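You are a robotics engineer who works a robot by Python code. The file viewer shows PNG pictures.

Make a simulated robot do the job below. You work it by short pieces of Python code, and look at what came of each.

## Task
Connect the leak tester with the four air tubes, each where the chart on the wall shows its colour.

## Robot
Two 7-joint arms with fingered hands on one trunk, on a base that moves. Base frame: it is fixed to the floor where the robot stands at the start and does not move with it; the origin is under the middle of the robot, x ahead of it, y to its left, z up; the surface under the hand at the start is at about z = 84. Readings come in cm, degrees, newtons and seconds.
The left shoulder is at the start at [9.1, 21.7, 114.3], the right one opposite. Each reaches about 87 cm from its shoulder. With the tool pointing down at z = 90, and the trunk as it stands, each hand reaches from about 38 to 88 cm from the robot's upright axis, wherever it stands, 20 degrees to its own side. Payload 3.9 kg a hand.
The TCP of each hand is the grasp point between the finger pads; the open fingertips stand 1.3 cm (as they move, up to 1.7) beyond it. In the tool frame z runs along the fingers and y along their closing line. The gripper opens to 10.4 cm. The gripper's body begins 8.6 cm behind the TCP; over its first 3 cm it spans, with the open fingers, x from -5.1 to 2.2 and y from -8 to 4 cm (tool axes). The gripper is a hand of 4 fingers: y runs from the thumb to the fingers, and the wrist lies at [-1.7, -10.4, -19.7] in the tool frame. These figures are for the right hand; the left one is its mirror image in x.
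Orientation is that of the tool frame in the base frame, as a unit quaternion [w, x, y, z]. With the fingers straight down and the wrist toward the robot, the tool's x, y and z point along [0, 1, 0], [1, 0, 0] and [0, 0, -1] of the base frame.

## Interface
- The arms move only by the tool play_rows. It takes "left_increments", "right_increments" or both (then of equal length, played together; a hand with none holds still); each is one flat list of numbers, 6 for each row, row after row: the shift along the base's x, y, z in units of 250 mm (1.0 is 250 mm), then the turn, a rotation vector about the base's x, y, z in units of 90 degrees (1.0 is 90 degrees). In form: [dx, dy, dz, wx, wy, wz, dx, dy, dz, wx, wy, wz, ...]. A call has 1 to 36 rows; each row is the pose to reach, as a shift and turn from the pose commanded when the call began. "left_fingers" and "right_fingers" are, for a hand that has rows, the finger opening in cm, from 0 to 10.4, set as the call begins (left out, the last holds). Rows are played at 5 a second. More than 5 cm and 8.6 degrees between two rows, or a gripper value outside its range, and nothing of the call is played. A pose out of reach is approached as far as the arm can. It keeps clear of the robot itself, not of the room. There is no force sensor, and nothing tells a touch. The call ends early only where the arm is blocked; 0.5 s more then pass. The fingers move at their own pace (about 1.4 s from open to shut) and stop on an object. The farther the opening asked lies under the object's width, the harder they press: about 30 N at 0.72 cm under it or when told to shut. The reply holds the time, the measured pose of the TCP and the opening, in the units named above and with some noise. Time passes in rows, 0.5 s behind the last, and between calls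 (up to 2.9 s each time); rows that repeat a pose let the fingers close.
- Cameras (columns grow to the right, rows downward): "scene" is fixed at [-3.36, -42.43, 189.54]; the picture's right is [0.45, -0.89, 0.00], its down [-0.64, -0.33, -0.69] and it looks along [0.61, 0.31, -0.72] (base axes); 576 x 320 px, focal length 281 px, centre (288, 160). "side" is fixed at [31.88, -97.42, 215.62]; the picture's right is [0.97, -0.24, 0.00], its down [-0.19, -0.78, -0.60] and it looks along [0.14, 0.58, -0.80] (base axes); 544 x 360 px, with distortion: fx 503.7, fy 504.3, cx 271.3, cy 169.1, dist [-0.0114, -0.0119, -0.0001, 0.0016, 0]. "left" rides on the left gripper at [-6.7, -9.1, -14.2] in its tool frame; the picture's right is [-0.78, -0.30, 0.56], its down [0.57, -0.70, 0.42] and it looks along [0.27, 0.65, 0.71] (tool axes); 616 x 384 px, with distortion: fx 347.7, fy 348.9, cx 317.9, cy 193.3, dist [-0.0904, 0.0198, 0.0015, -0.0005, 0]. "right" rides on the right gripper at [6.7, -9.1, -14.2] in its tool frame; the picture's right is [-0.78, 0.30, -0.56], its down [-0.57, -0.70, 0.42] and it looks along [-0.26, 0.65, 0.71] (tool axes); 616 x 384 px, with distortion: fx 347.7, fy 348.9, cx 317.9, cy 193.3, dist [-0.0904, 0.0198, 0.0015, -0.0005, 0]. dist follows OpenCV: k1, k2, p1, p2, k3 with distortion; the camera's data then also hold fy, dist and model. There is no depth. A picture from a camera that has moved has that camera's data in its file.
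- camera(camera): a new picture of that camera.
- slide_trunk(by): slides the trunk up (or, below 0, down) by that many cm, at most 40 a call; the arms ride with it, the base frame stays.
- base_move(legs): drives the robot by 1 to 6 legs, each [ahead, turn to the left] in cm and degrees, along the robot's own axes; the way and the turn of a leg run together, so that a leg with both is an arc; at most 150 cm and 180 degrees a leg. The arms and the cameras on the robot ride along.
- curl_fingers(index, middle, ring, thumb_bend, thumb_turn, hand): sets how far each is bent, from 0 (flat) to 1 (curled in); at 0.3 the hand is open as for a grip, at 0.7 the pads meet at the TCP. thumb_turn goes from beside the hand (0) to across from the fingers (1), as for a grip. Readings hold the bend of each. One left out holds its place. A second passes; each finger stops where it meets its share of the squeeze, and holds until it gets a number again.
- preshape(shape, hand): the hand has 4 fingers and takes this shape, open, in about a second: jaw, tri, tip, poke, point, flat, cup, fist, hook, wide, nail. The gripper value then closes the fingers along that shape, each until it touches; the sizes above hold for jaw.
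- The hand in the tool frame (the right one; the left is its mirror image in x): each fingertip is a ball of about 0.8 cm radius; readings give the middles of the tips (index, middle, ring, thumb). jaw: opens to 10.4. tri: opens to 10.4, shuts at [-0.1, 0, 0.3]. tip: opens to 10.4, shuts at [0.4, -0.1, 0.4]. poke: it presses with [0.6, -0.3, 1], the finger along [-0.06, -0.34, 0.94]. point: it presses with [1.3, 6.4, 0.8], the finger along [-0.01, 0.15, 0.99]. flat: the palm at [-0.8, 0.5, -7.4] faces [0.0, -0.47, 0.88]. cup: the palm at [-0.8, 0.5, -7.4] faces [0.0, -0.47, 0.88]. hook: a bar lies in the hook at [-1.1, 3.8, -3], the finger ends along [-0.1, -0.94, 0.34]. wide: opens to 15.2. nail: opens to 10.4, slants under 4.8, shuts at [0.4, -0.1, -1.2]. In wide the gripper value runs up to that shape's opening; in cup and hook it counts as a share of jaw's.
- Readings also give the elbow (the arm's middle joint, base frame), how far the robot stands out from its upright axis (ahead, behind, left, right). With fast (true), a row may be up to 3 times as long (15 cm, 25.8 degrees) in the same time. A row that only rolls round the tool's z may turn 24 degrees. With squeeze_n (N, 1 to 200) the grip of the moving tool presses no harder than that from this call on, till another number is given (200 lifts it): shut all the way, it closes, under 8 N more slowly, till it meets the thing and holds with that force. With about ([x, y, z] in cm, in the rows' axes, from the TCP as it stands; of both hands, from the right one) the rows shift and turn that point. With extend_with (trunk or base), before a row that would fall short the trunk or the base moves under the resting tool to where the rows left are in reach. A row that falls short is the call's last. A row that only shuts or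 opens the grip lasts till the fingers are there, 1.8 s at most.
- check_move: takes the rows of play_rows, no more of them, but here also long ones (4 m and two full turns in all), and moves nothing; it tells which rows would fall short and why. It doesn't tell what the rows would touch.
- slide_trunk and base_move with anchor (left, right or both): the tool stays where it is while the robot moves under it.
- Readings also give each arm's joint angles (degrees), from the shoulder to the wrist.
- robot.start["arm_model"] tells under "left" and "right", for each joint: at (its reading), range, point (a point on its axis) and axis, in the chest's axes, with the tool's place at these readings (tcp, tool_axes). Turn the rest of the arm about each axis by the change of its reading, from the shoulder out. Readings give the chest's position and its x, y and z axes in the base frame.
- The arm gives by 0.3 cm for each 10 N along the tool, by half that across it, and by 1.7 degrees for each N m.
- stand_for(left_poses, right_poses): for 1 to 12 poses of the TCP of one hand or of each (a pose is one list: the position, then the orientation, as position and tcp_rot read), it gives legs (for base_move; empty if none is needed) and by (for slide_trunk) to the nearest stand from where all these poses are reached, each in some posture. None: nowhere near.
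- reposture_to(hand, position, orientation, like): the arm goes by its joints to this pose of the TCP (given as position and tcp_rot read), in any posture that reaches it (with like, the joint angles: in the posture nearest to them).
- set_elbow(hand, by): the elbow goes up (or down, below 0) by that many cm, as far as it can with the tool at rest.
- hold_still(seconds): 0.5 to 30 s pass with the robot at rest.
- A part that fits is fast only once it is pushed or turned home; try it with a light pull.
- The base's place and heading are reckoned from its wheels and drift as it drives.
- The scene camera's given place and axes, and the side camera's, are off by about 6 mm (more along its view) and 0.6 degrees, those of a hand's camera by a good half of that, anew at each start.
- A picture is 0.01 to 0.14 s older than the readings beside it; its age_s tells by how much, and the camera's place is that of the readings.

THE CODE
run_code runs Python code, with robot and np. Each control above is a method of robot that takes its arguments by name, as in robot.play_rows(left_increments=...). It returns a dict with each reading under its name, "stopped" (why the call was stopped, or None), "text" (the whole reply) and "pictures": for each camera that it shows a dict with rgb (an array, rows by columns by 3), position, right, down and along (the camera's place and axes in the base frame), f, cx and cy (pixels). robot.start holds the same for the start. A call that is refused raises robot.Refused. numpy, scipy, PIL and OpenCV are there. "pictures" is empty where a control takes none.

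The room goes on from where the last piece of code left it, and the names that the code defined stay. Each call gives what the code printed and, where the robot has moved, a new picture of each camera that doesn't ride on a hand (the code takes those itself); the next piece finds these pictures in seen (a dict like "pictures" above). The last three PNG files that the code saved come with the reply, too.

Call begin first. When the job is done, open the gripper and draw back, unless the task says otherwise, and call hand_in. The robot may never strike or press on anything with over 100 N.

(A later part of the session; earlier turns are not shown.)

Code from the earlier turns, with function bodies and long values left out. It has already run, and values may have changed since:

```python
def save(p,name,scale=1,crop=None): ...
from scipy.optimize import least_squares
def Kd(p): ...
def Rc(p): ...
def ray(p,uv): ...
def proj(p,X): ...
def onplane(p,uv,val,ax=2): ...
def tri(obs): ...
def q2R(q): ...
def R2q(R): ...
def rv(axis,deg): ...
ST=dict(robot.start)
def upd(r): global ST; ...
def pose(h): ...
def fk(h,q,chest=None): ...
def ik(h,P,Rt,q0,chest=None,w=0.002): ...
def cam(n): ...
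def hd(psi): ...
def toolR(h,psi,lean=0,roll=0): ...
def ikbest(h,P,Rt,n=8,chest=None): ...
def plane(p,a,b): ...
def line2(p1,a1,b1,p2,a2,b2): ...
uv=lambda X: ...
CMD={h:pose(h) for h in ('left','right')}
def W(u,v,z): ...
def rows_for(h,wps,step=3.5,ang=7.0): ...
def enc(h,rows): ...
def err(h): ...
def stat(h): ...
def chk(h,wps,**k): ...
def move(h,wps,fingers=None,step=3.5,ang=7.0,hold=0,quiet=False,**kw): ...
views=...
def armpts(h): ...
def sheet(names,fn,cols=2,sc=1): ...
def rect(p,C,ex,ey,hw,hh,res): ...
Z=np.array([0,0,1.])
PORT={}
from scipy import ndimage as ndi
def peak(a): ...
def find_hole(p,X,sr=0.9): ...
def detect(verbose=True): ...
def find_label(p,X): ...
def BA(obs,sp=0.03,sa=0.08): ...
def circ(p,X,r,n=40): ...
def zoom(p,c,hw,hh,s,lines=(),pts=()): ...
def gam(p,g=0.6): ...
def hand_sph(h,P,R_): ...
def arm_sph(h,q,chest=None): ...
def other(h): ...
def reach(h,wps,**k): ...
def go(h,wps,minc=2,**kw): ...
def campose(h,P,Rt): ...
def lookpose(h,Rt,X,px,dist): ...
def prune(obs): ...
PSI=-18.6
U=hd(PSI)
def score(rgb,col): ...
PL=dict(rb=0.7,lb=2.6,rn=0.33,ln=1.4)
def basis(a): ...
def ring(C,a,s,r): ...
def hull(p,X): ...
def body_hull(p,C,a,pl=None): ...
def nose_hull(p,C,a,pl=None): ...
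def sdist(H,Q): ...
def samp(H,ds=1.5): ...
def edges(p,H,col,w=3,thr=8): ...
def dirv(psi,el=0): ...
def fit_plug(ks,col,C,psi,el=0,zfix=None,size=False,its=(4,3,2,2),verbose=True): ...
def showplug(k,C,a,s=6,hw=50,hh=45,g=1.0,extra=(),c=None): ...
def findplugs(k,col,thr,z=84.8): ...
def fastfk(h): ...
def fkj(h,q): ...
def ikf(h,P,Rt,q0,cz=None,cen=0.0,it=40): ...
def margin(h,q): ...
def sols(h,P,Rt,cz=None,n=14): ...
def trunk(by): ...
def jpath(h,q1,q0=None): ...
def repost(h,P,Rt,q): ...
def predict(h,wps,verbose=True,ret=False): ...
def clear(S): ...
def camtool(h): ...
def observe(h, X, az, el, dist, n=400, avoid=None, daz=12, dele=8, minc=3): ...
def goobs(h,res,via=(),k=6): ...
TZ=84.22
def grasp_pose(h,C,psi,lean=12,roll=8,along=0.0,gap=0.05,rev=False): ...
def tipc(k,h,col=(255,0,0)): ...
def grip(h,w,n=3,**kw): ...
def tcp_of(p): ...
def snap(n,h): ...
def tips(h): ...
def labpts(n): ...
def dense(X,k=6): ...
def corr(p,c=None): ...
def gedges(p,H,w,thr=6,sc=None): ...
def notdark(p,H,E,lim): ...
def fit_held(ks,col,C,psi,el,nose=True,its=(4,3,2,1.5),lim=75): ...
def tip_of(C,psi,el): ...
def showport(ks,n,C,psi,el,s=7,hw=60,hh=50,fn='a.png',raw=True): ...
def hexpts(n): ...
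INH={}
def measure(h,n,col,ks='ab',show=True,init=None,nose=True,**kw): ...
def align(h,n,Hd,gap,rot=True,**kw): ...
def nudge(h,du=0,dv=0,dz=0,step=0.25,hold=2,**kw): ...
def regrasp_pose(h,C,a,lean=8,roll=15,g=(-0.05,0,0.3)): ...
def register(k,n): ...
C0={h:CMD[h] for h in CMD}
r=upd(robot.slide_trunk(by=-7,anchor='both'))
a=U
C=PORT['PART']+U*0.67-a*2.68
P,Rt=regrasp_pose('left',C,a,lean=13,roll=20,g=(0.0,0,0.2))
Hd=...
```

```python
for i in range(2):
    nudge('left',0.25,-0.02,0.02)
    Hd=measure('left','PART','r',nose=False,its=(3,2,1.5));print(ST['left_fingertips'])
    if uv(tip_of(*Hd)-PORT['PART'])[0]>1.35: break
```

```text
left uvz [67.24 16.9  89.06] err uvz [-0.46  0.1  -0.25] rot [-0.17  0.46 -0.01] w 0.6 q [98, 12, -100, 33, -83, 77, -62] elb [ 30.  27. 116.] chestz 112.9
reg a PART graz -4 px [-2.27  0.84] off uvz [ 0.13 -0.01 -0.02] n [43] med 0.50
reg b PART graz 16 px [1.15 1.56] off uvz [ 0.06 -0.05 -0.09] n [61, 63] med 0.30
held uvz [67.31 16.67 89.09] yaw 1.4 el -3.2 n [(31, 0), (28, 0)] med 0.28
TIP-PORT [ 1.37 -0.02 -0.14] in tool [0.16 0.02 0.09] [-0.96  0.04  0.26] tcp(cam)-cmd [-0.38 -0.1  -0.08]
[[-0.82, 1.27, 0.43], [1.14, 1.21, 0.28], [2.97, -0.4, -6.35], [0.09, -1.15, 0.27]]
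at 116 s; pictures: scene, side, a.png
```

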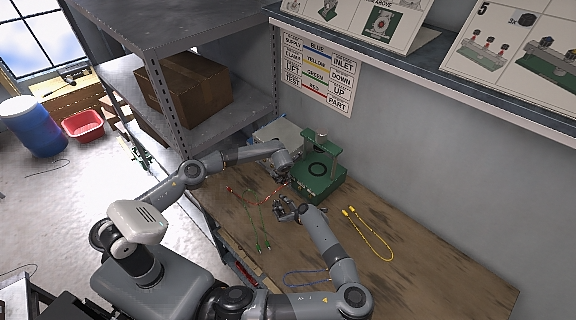

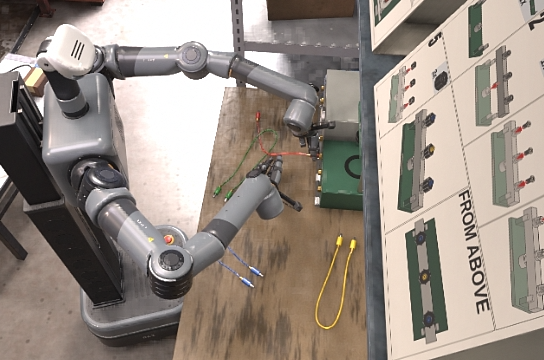

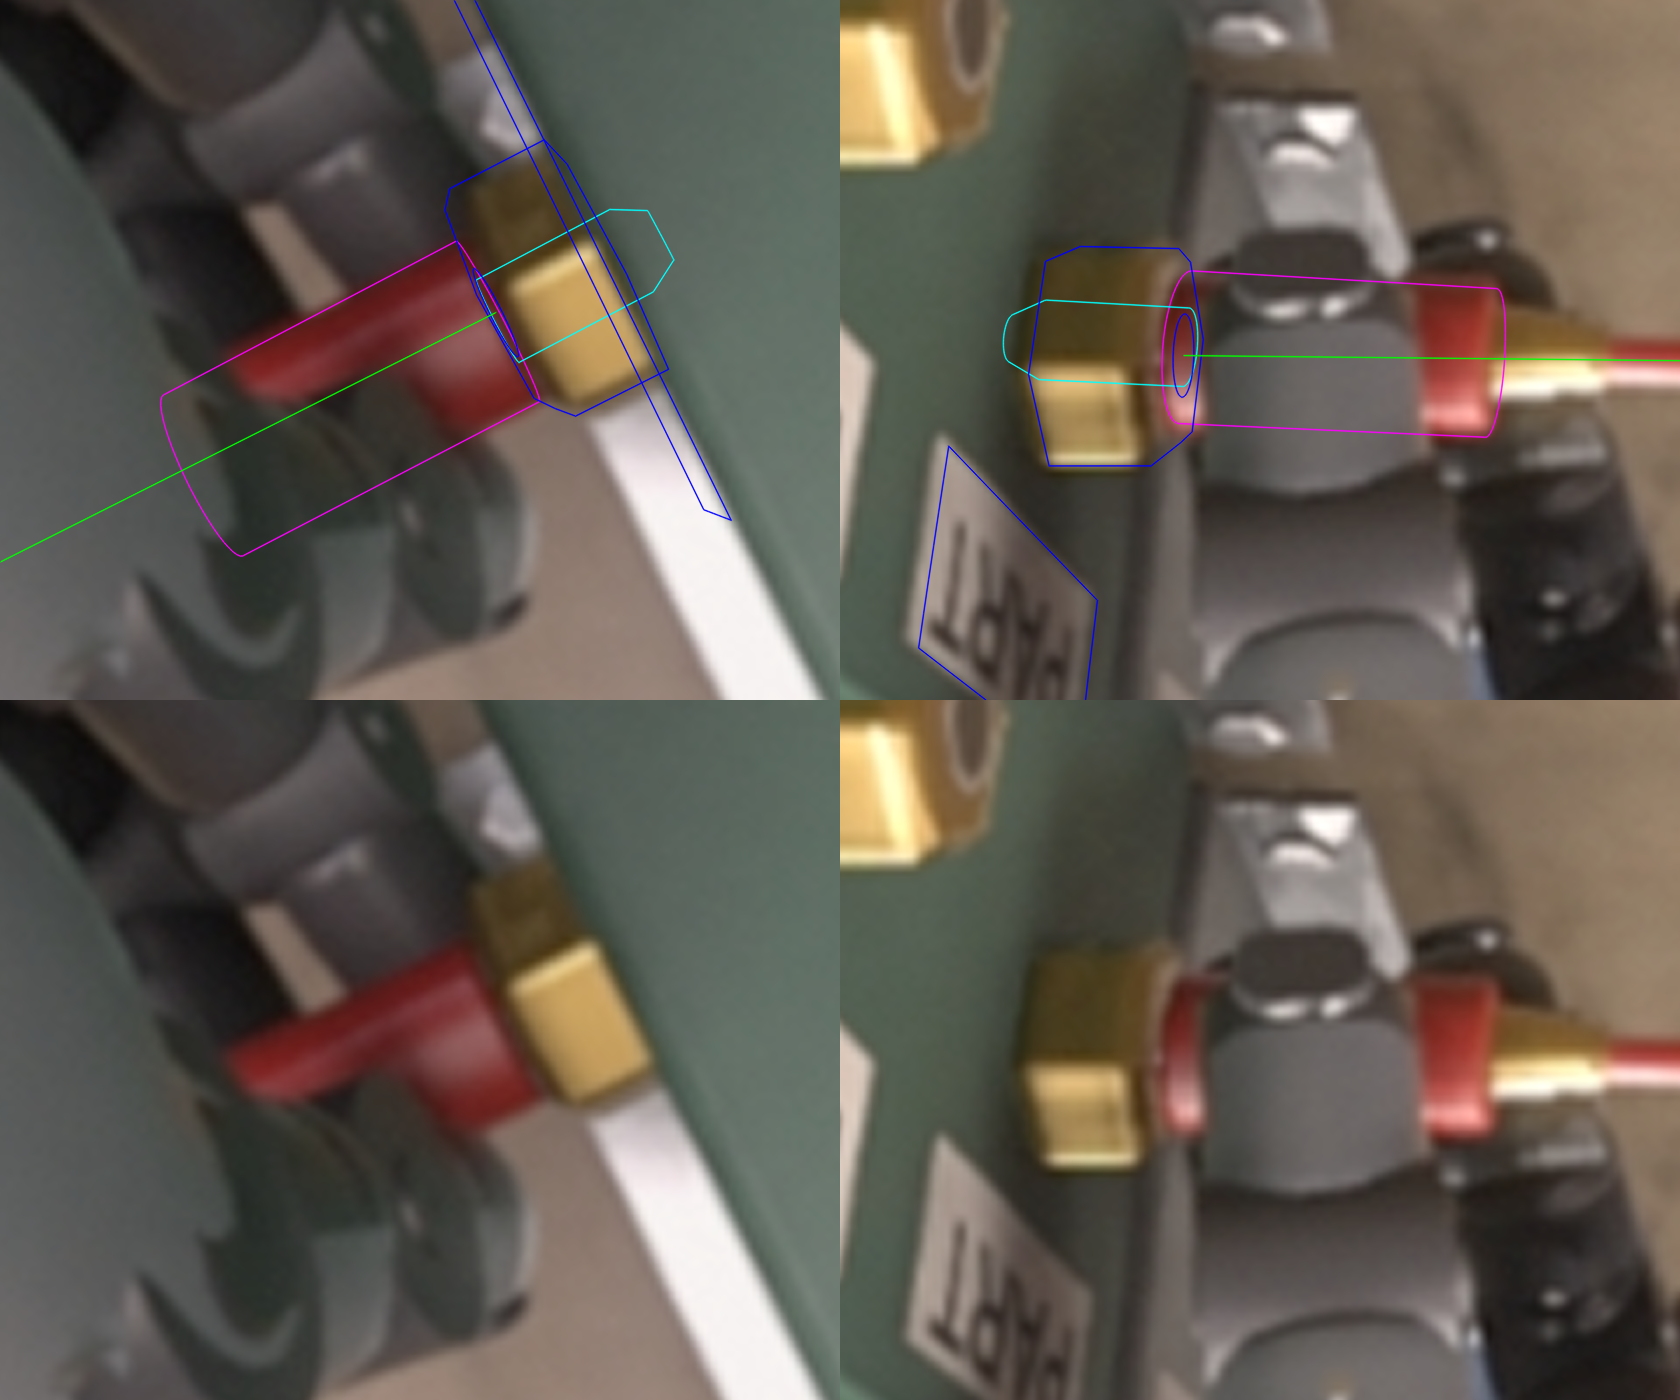

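```python
nudge('left',0.2)
Hd=measure('left','PART','r',nose=False,its=(2,1.5),show=False)
nudge('left',-0.75)
Hd=measure('left','PART','r',nose=False,its=(2,1.5))
```

```text
left uvz [67.34 16.9  89.13] err uvz [-0.57  0.1  -0.18] rot [-0.19  0.57 -0.03] w 0.6 q [98, 12, -100, 32, -83, 77, -63] elb [ 31.  26. 116.] chestz 112.9
reg a PART graz -4 px [-2.11 -0.98] off uvz [ 0.08 -0.09 -0.03] n [63] med 0.32
reg b PART graz 16 px [0.55 1.11] off uvz [ 0.03 -0.03 -0.06] n [51, 77] med 0.28
held uvz [67.37 16.7  89.2 ] yaw 4.2 el -6.4 n [(30, 0), (27, 0)] med 0.30
TIP-PORT [ 1.41  0.14 -0.18] in tool [ 0.11 -0.04  0.06] [-0.95  0.11  0.29] tcp(cam)-cmd [-0.52  0.05 -0.02]
left uvz [67.23 16.82 89.2 ] err uvz [ 0.07  0.02 -0.11] rot [-0.08  0.09 -0.17] w 0.6 q [98, 14, -100, 35, -83, 76, -61] elb [ 31.  27. 117.] chestz 112.91
reg a PART graz -4 px [2.97 0.58] off uvz [-0.13  0.09  0.03] n [65] med 0.46
reg b PART graz 15 px [0.86 0.2 ] off uvz [ 0.05 -0.01 -0.01] n [54, 73] med 0.27
held uvz [67.15 16.76 88.97] yaw 2.0 el -9.9 n [(27, 0), (3, 0)] med 0.16
TIP-PORT [ 1.18  0.1  -0.56] in tool [0.08 0.08 0.18] [-0.93  0.09  0.36] tcp(cam)-cmd [ 0.16 -0.14 -0.16]
at 118 s; pictures: scene, side, a.png
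```

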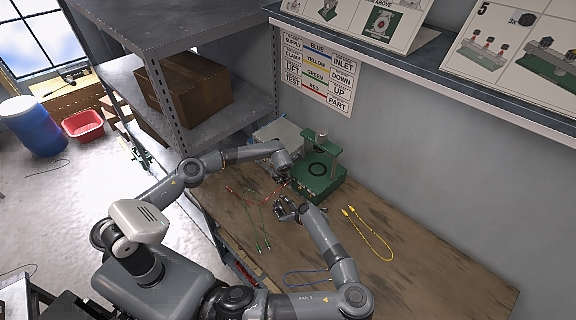

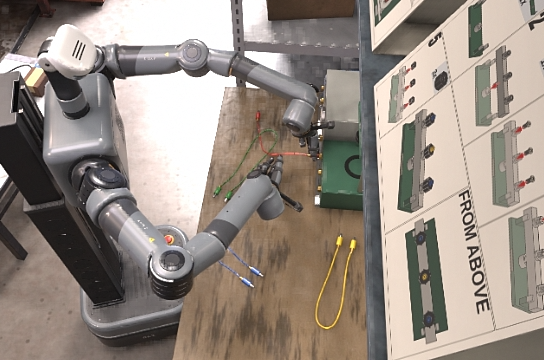

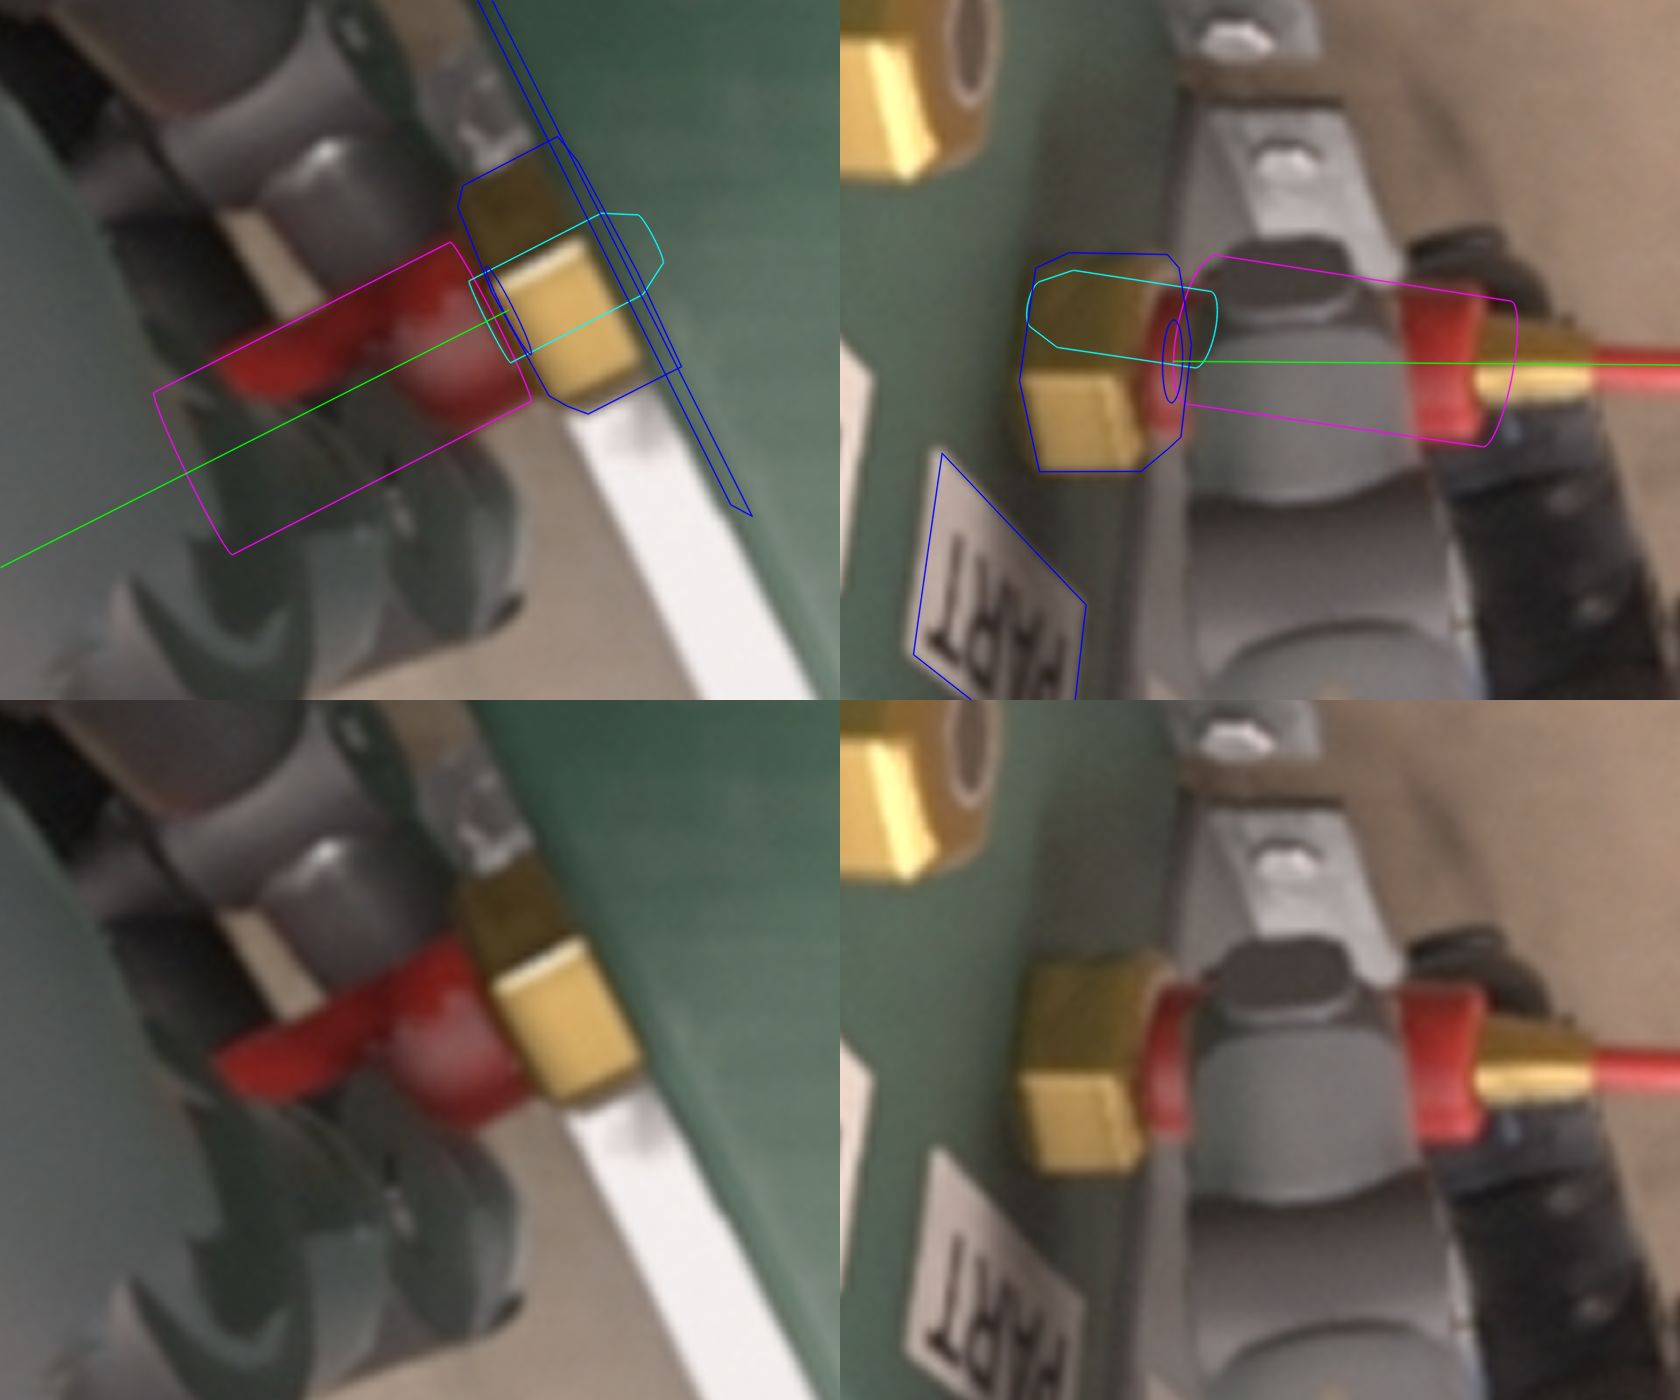

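```python
def depth(k,n,col,reg=True):
    if reg: register(k,n)
    p=corr(views[k]);S=ndi.gaussian_filter(score(p['rgb'],col),0.6);ds=np.arange(0.1,1.9,0.02);sc=[]
    for d in ds:
        C=PORT[n]+U*(d-PL['ln']-PL['lb']/2);H=body_hull(p,C,U);Q,N=samp(H,0.7)
        ax=proj(p,C+U)-proj(p,C);ax/=np.linalg.norm(ax);k_=np.abs(N@ax)>0.6
        f=lambda X:ndi.map_coordinates(S,[X[:,1],X[:,0]],order=1)
        sc.append(np.mean((f(Q-N*0.9)-f(Q+N*0.9))[k_]))
    i=int(np.argmax(sc));print('DEPTH',n,k,'%.2f'%ds[i],'score %.0f'%sc[i]);return ds[i]
depth('b','PART','r')
nudge('left',0.15)
grip('left',2.5,3)
nudge('left',-1.5,0,4,step=1)
snap('a','left');snap('b','right');d=depth('b','PART','r');depth('a','PART','r')
showport('ab','PART',PORT['PART']+U*(d-2.675),PSI,0)
sheet(['a','b'],'sheet.png')
```

```text
reg b PART graz 15 px [0.86 0.2 ] off uvz [ 0.05 -0.01 -0.01] n [54, 73] med 0.27
DEPTH PART b 1.46 score 26
left uvz [67.25 16.82 89.21] err uvz [-0.06  0.02 -0.1 ] rot [-0.1   0.2  -0.19] w 0.6 q [98, 13, -100, 35, -83, 76, -61] elb [ 31.  27. 117.] chestz 112.9
left uvz [67.26 16.83 89.19] err uvz [-0.04  0.03 -0.12] rot [-0.11  0.22 -0.08] w 2.62 q [98, 13, -100, 35, -83, 76, -61] elb [ 30.  27. 117.] chestz 112.9
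[[-0.89, 2.0, 0.44], [1.18, 2.03, 0.43], [2.95, -0.69, -5.4], [0.03, -2.17, 0.23]] [0.61, 0.61, 0.95, 0.6, 1.0]
left uvz [65.74 16.84 93.31] err uvz [-0.06  0.04 -0.  ] rot [-0.11  0.22 -0.08] w 2.62 q [102, 19, -99, 44, -83, 79, -58] elb [ 29.  29. 120.] chestz 112.9
reg b PART graz 15 px [ 1.11 -0.75] off uvz [0.06 0.   0.05] n [42, 75] med 0.23
DEPTH PART b 1.48 score 32
reg a PART graz 1 px [-0.04 -0.75] off uvz [-0.02 -0.04 -0.01] n [37] med 0.24
DEPTH PART a 1.34 score 36
at 122 s; pictures: scene, side, a.png, sheet.png
```

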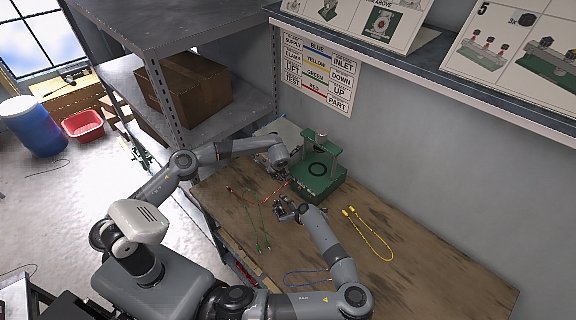

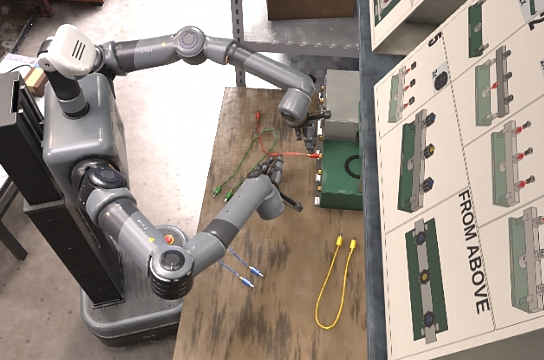

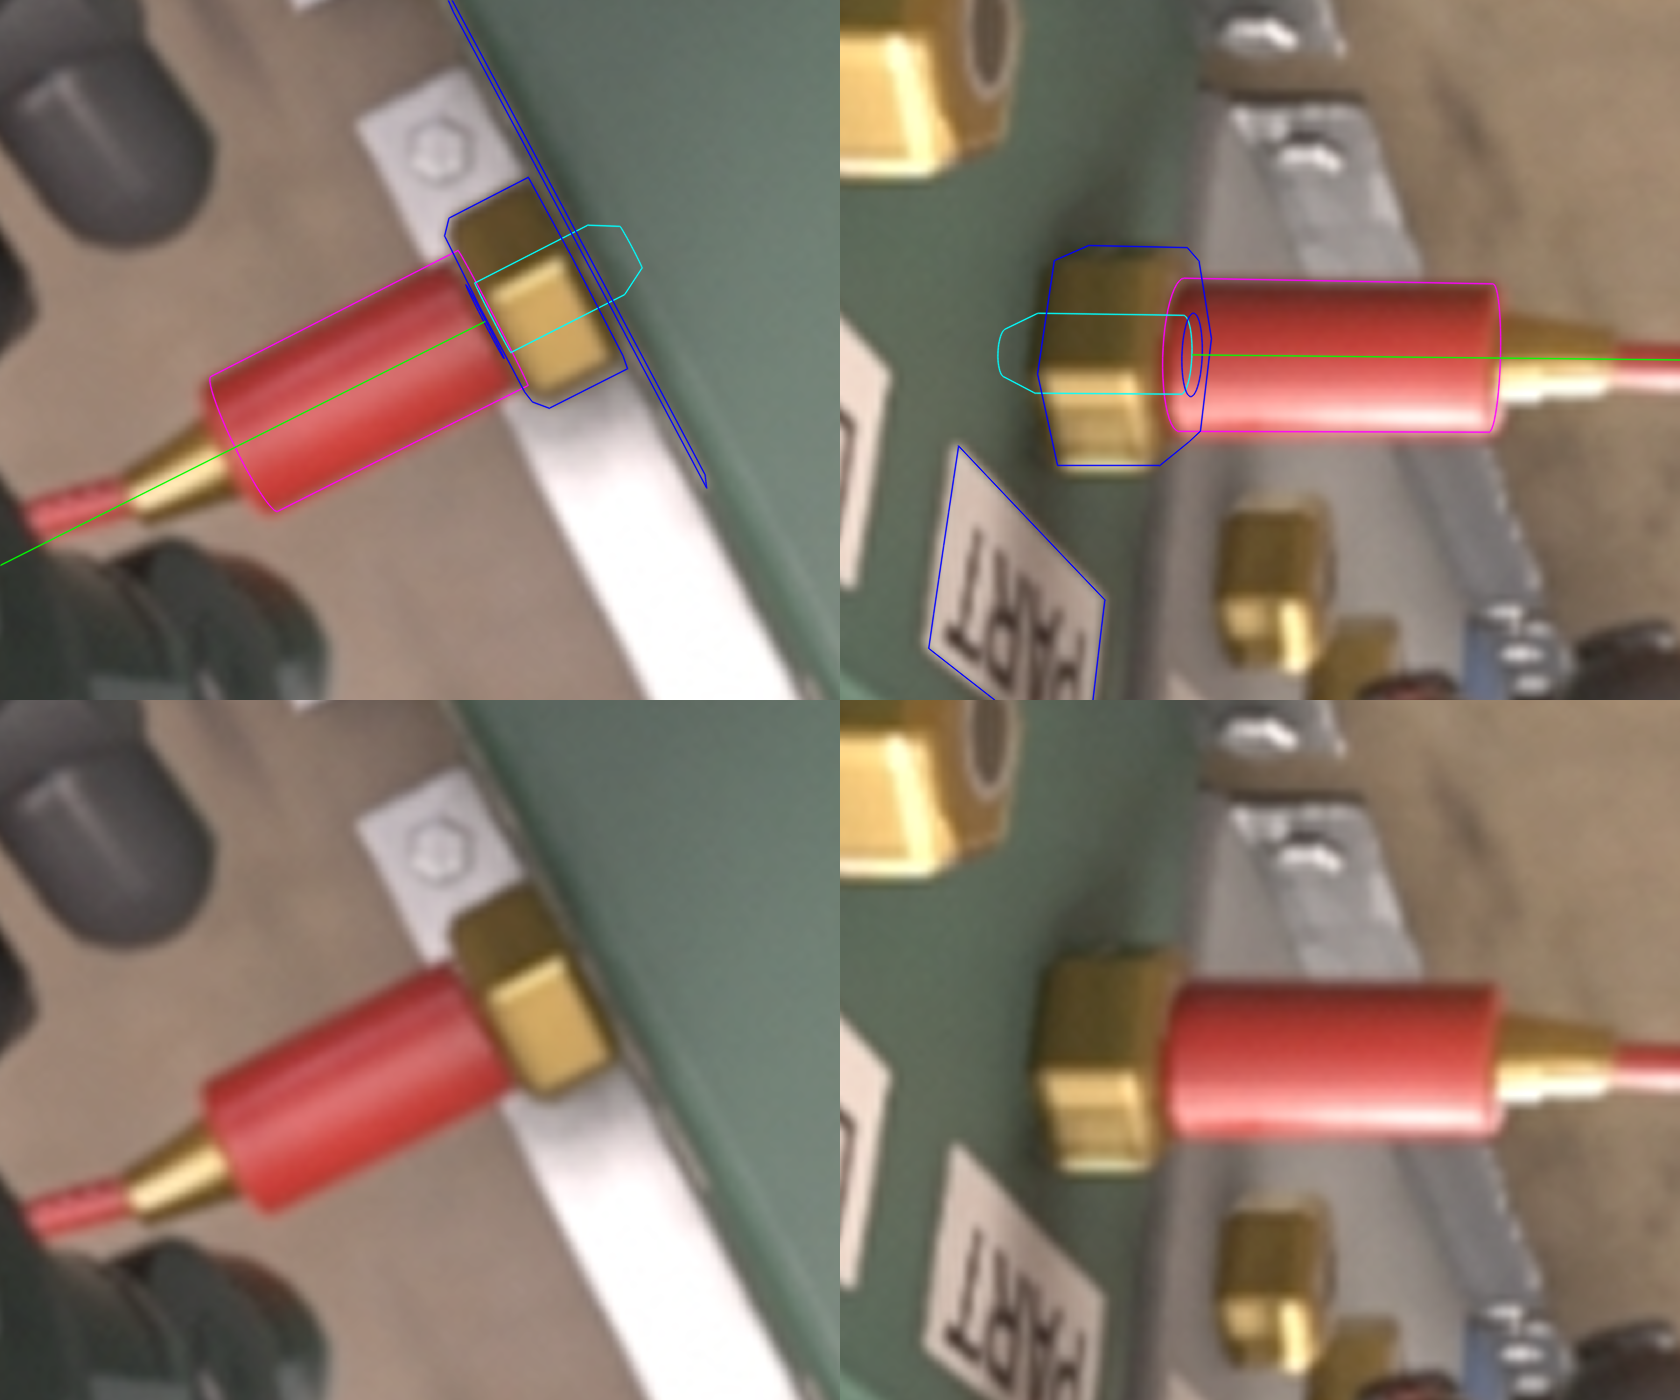

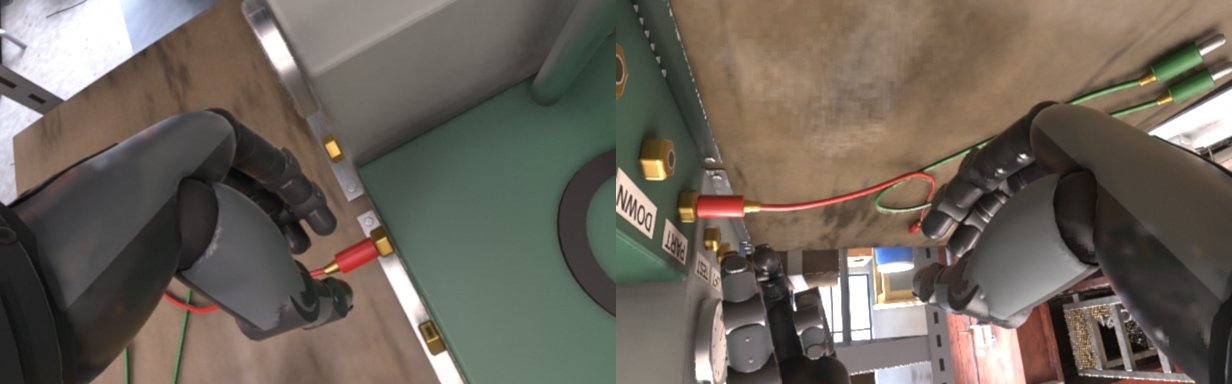

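```python
go('left',[(W(60,19,97),CMD['left'][1]),(W(49,31,93),toolR('left',65,10,5))],hold=2)
snap('a','left');fs=findplugs('a','r',60,84.87);save(views['a'],'a.png',2)
```

```text
left clear (4.0, 'gauge', [63.0, 23.0, 97.0]) other arm 7.1 ikerr 0.01 q [ 101.   37. -107.   60.  -63.  107.   13.]
left uvz [48.99 31.09 93.  ] err uvz [-0.01  0.09  0.  ] rot [ 0.04 -0.17 -0.24] w 2.62 q [101, 37, -108, 60, -63, 106, 13] elb [ 26.  38. 122.] chestz 112.91
a r [403.73 237.65] 611 [47.2  35.85 84.87]
at 126 s; pictures: scene, side, a.png
```

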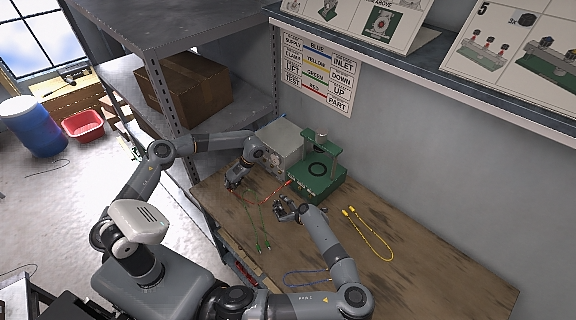

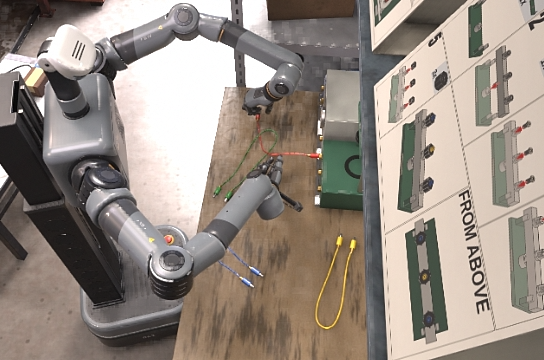

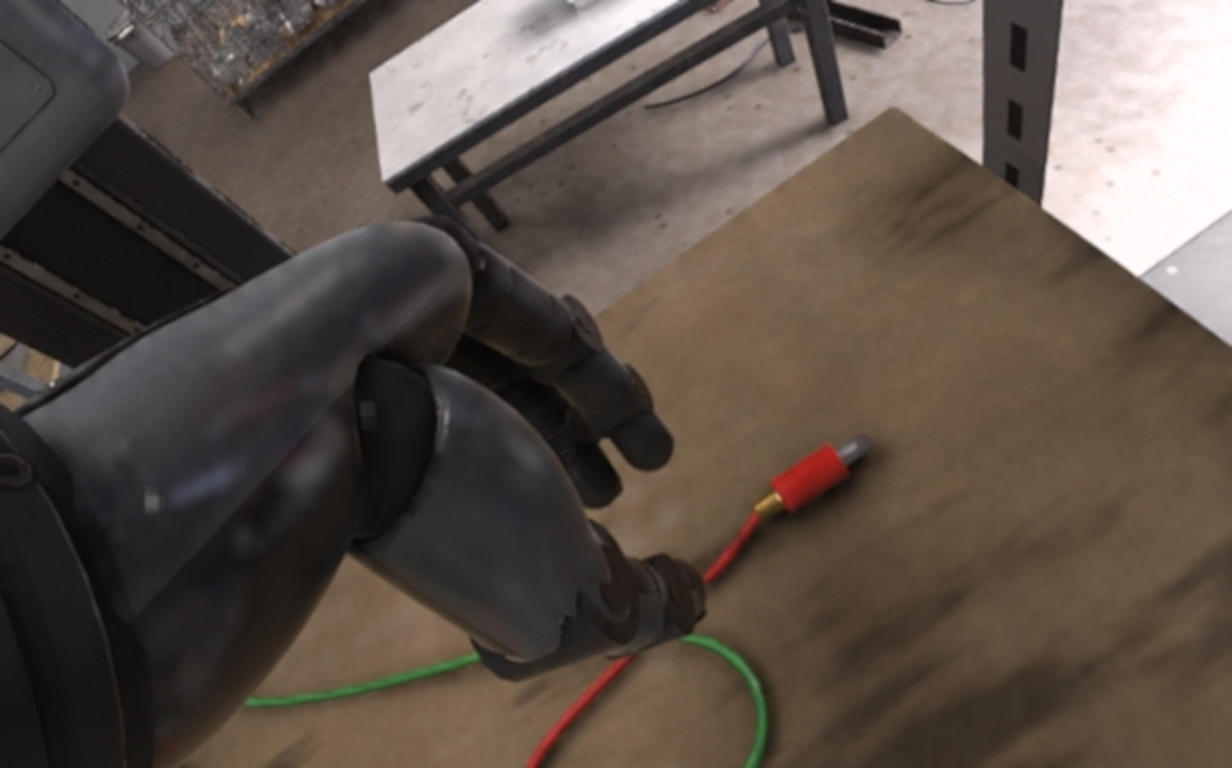

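```python
CZ=84.88
def grasp_pose(h,C,psi,lean=6,roll=-5,along=0.05,gap=0.0,rev=False):
    s=1 if h=='right' else -1
    Rt=toolR(h,psi+(180 if rev else 0),lean,roll);a=hd(psi+(180 if rev else 0));b=np.cross(Z,a)
    T=np.array([[0.8*s,1.05,0.42],[-1.08*s,1.05,0.4],[0.0,-1.25,0.28]])@Rt.T
    mid=(T[0]+T[1])/4+T[2]/2
    P=C-b*(mid@b)-a*along;P[2]=TZ+0.8+gap-T[:,2].min()
    return P,Rt
def guess_psi(k,col,X):
    p=corr(views[k]);S=ndi.gaussian_filter(score(p['rgb'],col),0.6);best=(-1e9,0);f=lambda X,S=S:ndi.map_coordinates(S,[X[:,1],X[:,0]],order=1)
    for psi in range(-90,90,5):
        Q,N=samp(body_hull(p,X,hd(psi)));s=np.mean(f(Q-N*1.5)-f(Q+N*1.5))
        if s>best[0]: best=(s,psi)
    psi=best[1];Y=score(p['rgb'],'y');e=[f(proj(p,[X+hd(psi)*sg*t for t in (1.6,1.9,2.2)]),Y).mean() for sg in (1,-1)]
    return psi if e[0]<e[1] else (psi+360)%360-180
def locate(h,col,near=None,thr=None,k='a'):
    snap(k,h);fs=findplugs(k,col,thr or {'r':55,'y':100,'g':15,'b':25}[col],CZ)
    X=fs[0] if near is None else min(fs,key=lambda x:np.linalg.norm(x-near))
    C,psi,_=fit_plug([k],col,X,guess_psi(k,col,X),zfix=CZ);return C,psi
def approach(h,col,C,psi,via=(),open_=2.2,**g):
    P,Rt=grasp_pose(h,C,psi,**g)
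    if not go(h,list(via)+[(P+Z*2.2,Rt)],fingers=open_,hold=3,minc=0.5): return None
    snap('a',h);C,psi,_=fit_plug(['a'],col,C,psi,zfix=CZ)
    d=views['a']['tcp'][0]-CMD[h][0]
    P,Rt=grasp_pose(h,C-d*[1,1,0],psi,**g)
    if not reach(h,[(P,Rt)]): return None
    move(h,[(P+Z*1.2,Rt),(P+Z*0.3,Rt)],step=0.6,hold=1,quiet=True);move(h,[(P,Rt)],step=0.15,hold=2)
    snap('a',h);C,psi,_=fit_plug(['a'],col,C,psi,zfix=CZ,its=(3,2,2))
    Pt,R_=views['a']['tcp'];INH[h]=(R_.T@(C-Pt),R_.T@hd(psi));print('in tool',INH[h],'tips z',tips(h)[[0,1,3],2],ST[h+'_fingertips'])
    save(showplug('a',C,hd(psi),7,50,50,0.7,tipc('a',h,(0,255,0))),'g.png');return C,psi
def close_lift(h,col,sq=10,lift=3):
    grip(h,0,5,squeeze_n=sq)
    nudge(h,0,0,lift,step=0.6);print(ST[h+'_fingertips']);snap('a',h);Pt,R_=views['a']['tcp']
    save(showplug('a',Pt+R_@INH[h][0],R_@INH[h][1],7,50,50,0.7,tipc('a',h,(0,255,0))),'h.png')
C,psi=locate('left','r');r_=approach('left','r',C,psi)
```

```text
a r [403.83 237.54] 630 [47.2  35.86 84.88]
r uvz [47.26 35.85 84.88] psi 69.3 el 0.0 [0.68 2.55] n [72] med 0.39
left clear (2.3, 'table', [47.0, 36.0, 88.0]) other arm 15.5 ikerr 0.01 q [  92.   34. -111.   46.  -61.  112.    4.]
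left uvz [47.12 35.85 87.61] err uvz [-0.07  0.05 -0.03] rot [-0.15 -0.11 -0.35] w 2.05 q [92, 34, -111, 46, -62, 112, 4] elb [ 27.  37. 117.] chestz 112.91
r uvz [47.47 35.74 84.88] psi 69.5 el -0.0 [0.68 2.55] n [36] med 0.21
left uvz [47.25 35.6  85.48] err uvz [-0.15  0.01  0.04] rot [-0.14 -0.11 -0.47] w 2.05 q [90, 32, -111, 44, -62, 111, 3] elb [ 28.  37. 115.] chestz 112.91
r uvz [47.44 35.63 84.88] psi 69.8 el -0.0 [0.68 2.55] n [55] med 0.16
in tool (array([0.13, 0.02, 0.61]), array([-0.99,  0.01,  0.1 ])) tips z [85.28 85.21 85.04] [[-0.84, 1.9, 0.47], [1.09, 1.89, 0.34], [2.95, -0.69, -5.4], [-0.01, -1.89, 0.31]]
at 129 s; pictures: scene, side, g.png
```

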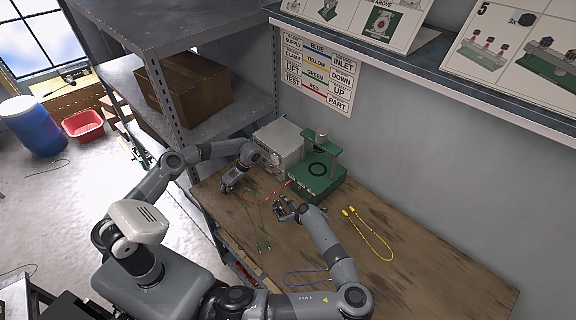

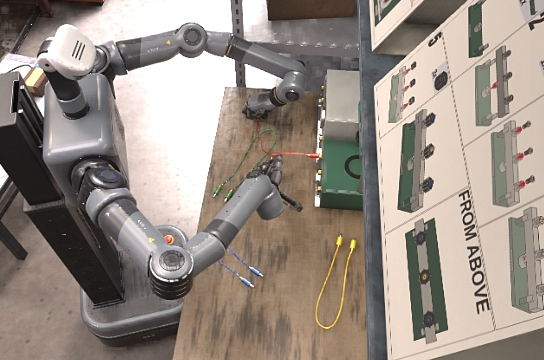

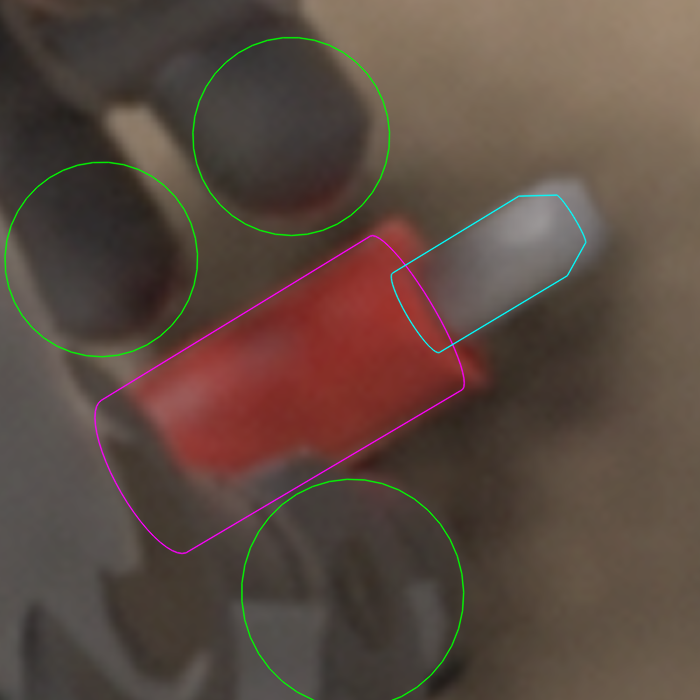

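```python
def fit_plug(ks,col,C,psi,el=0,zfix=None,size=False,its=(5,4,3,2,2),verbose=True):
    ps=[corr(views[k]) for k in ks];x=np.r_[C,psi,el];x0=x.copy()
    for w in its:
        a=dirv(x[3],x[4]);E=[]
        for p in ps:
            H=body_hull(p,x[:3],a);e=gedges(p,H,w,4,score(p['rgb'],col))
            if len(e): e=e[sdist(nose_hull(p,x[:3],a),e)>1.5]
            if len(e): e=e[sdist(hull(p,np.vstack([ring(x[:3],a,-1.28,0.4),ring(x[:3],a,-2.3,0.25)])),e)>1]
            E.append(e)
        def f(x):
            r=[sdist(body_hull(p,x[:3],dirv(x[3],x[4])),e) for p,e in zip(ps,E) if len(e)]
            pr=list((x-x0)*[.2,.2,.2,.01,.01])
            if zfix is not None: pr+=[(x[2]-zfix)*1000,x[4]*100]
            return np.r_[np.concatenate(r),pr]
        if zfix is not None: x[2]=zfix;x[4]=0
        s=least_squares(f,x,loss='cauchy',f_scale=0.35*w,x_scale=[1,1,1,30,30]);x=s.x
    if verbose: print(col,'uvz',uv(x[:3]),'psi %.1f el %.1f'%(x[3],x[4]),'n',[len(e) for e in E],'med',round(float(np.median(np.abs(s.fun))),2))
    return x[:3],x[3],x[4]
C,psi,_=fit_plug(['a'],'r',*r_,zfix=CZ);Pt,R_=views['a']['tcp'];INH['left']=(R_.T@(C-Pt),R_.T@hd(psi));print(INH)
close_lift('left','r',12)
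```

```text
r uvz [47.44 35.82 84.88] psi 69.6 el 0.0 n [55] med 0.12
{'left': (array([-0.07,  0.02,  0.63]), array([-0.99,  0.01,  0.1 ]))}
left uvz [47.26 35.62 85.43] err uvz [-0.15  0.03 -0.01] rot [-0.05 -0.18 -0.54] w 0.91 q [90, 32, -111, 44, -62, 111, 3] elb [ 27.  37. 115.] chestz 112.91
[[-0.84, 1.07, 0.35], [1.12, 1.14, 0.38], [3.07, -0.62, -6.29], [0.0, -1.34, 0.2]] [0.67, 0.67, 1.0, 0.66, 1.0]
left uvz [47.33 35.63 88.3 ] err uvz [-0.08  0.04 -0.14] rot [-0.21 -0.2  -0.54] w 0.0 q [93, 34, -110, 46, -62, 113, 4] elb [ 27.  38. 117.] chestz 112.91
[[-0.68, 0.33, 0.42], [1.16, 0.22, 0.31], [2.98, -0.7, -5.61], [-0.01, -0.49, 0.18]]
at 133 s; pictures: scene, side, h.png
```

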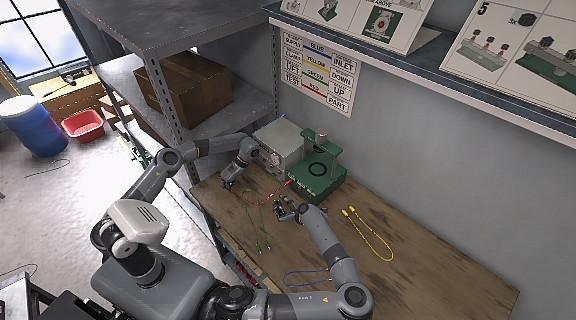

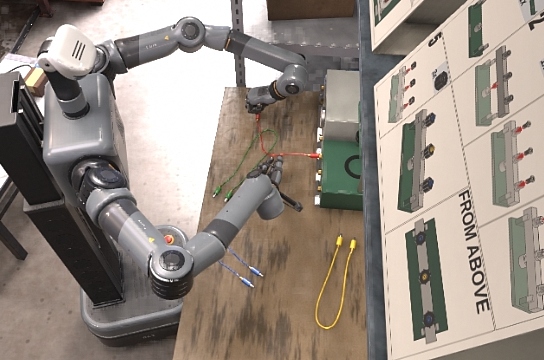

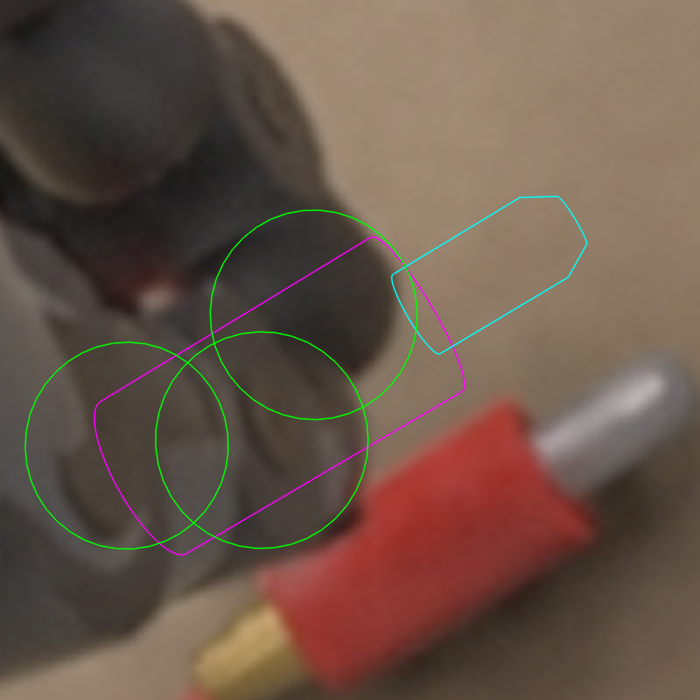

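```python
grip('left',2.2,3);snap('a','left')
C,psi,_=fit_plug(['a'],'r',C,psi,zfix=CZ)
r_=approach('left','r',C,psi,along=-0.12,roll=-4)
```

```text
left uvz [47.33 35.63 88.3 ] err uvz [-0.08  0.04 -0.14] rot [-0.21 -0.2  -0.54] w 2.04 q [93, 34, -110, 46, -62, 113, 4] elb [ 27.  38. 117.] chestz 112.91
[[-0.8, 1.92, 0.37], [1.13, 1.92, 0.37], [3.0, -0.7, -5.35], [-0.11, -1.88, 0.3]] [0.61, 0.62, 0.95, 0.62, 1.0]
r uvz [47.47 35.94 84.88] psi 72.0 el -0.0 n [35] med 0.28
left clear (2.4, 'table', [47.0, 36.0, 88.0]) other arm 17.7 ikerr 0.0 q [  92.   34. -110.   45.  -61.  112.    5.]
left uvz [47.37 36.11 87.51] err uvz [-0.03  0.06 -0.15] rot [-0.09  0.09 -0.53] w 2.04 q [92, 34, -110, 46, -61, 112, 5] elb [ 27.  38. 117.] chestz 112.91
r uvz [47.55 36.14 84.88] psi 72.0 el -0.0 n [26] med 0.2
left uvz [47.37 36.23 85.44] err uvz [-0.06 -0.06 -0.02] rot [-0.09  0.09 -0.53] w 2.15 q [90, 33, -110, 43, -62, 110, 4] elb [ 27.  37. 115.] chestz 112.91
Traceback (most recent call last):
  File "code51", line 4, in <module>
    r_=approach('left','r',C,psi,along=-0.12,roll=-4)
  File "code49", line 29, in approach
    snap('a',h);C,psi,_=fit_plug(['a'],col,C,psi,zfix=CZ,its=(3,2,2))
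                        ~~~~~~~~^^^^^^^^^^^^^^^^^^^^^^^^^^^^^^^^^^^^^
  File "code50", line 17, in fit_plug
    s=least_squares(f,x,loss='cauchy',f_scale=0.35*w,x_scale=[1,1,1,30,30]);x=s.x
  File "code50", line 15, in f
    return np.r_[np.concatenate(r),pr]
                 ~~~~~~~~~~~~~~^^^
ValueError: need at least one array to concatenate
at 138 s; pictures: scene, side
```

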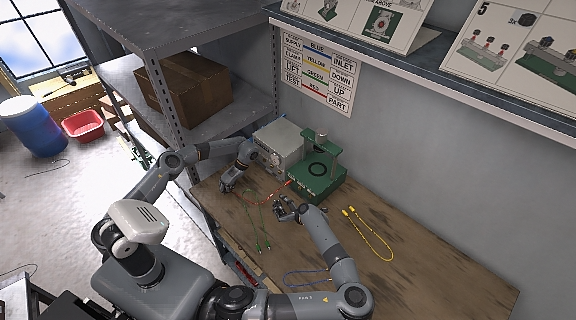

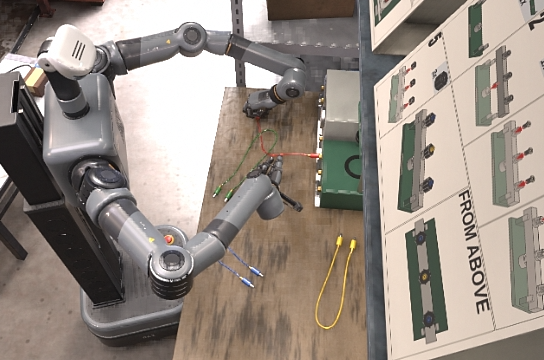

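```python
snap('b','right');save(np.hstack([showplug(k,C,hd(psi),5,80,80,0.7,tipc(k,'left',(0,255,0))) for k in 'ab']),'a.png')
```

```text
at 138 s; pictures: a.png
```

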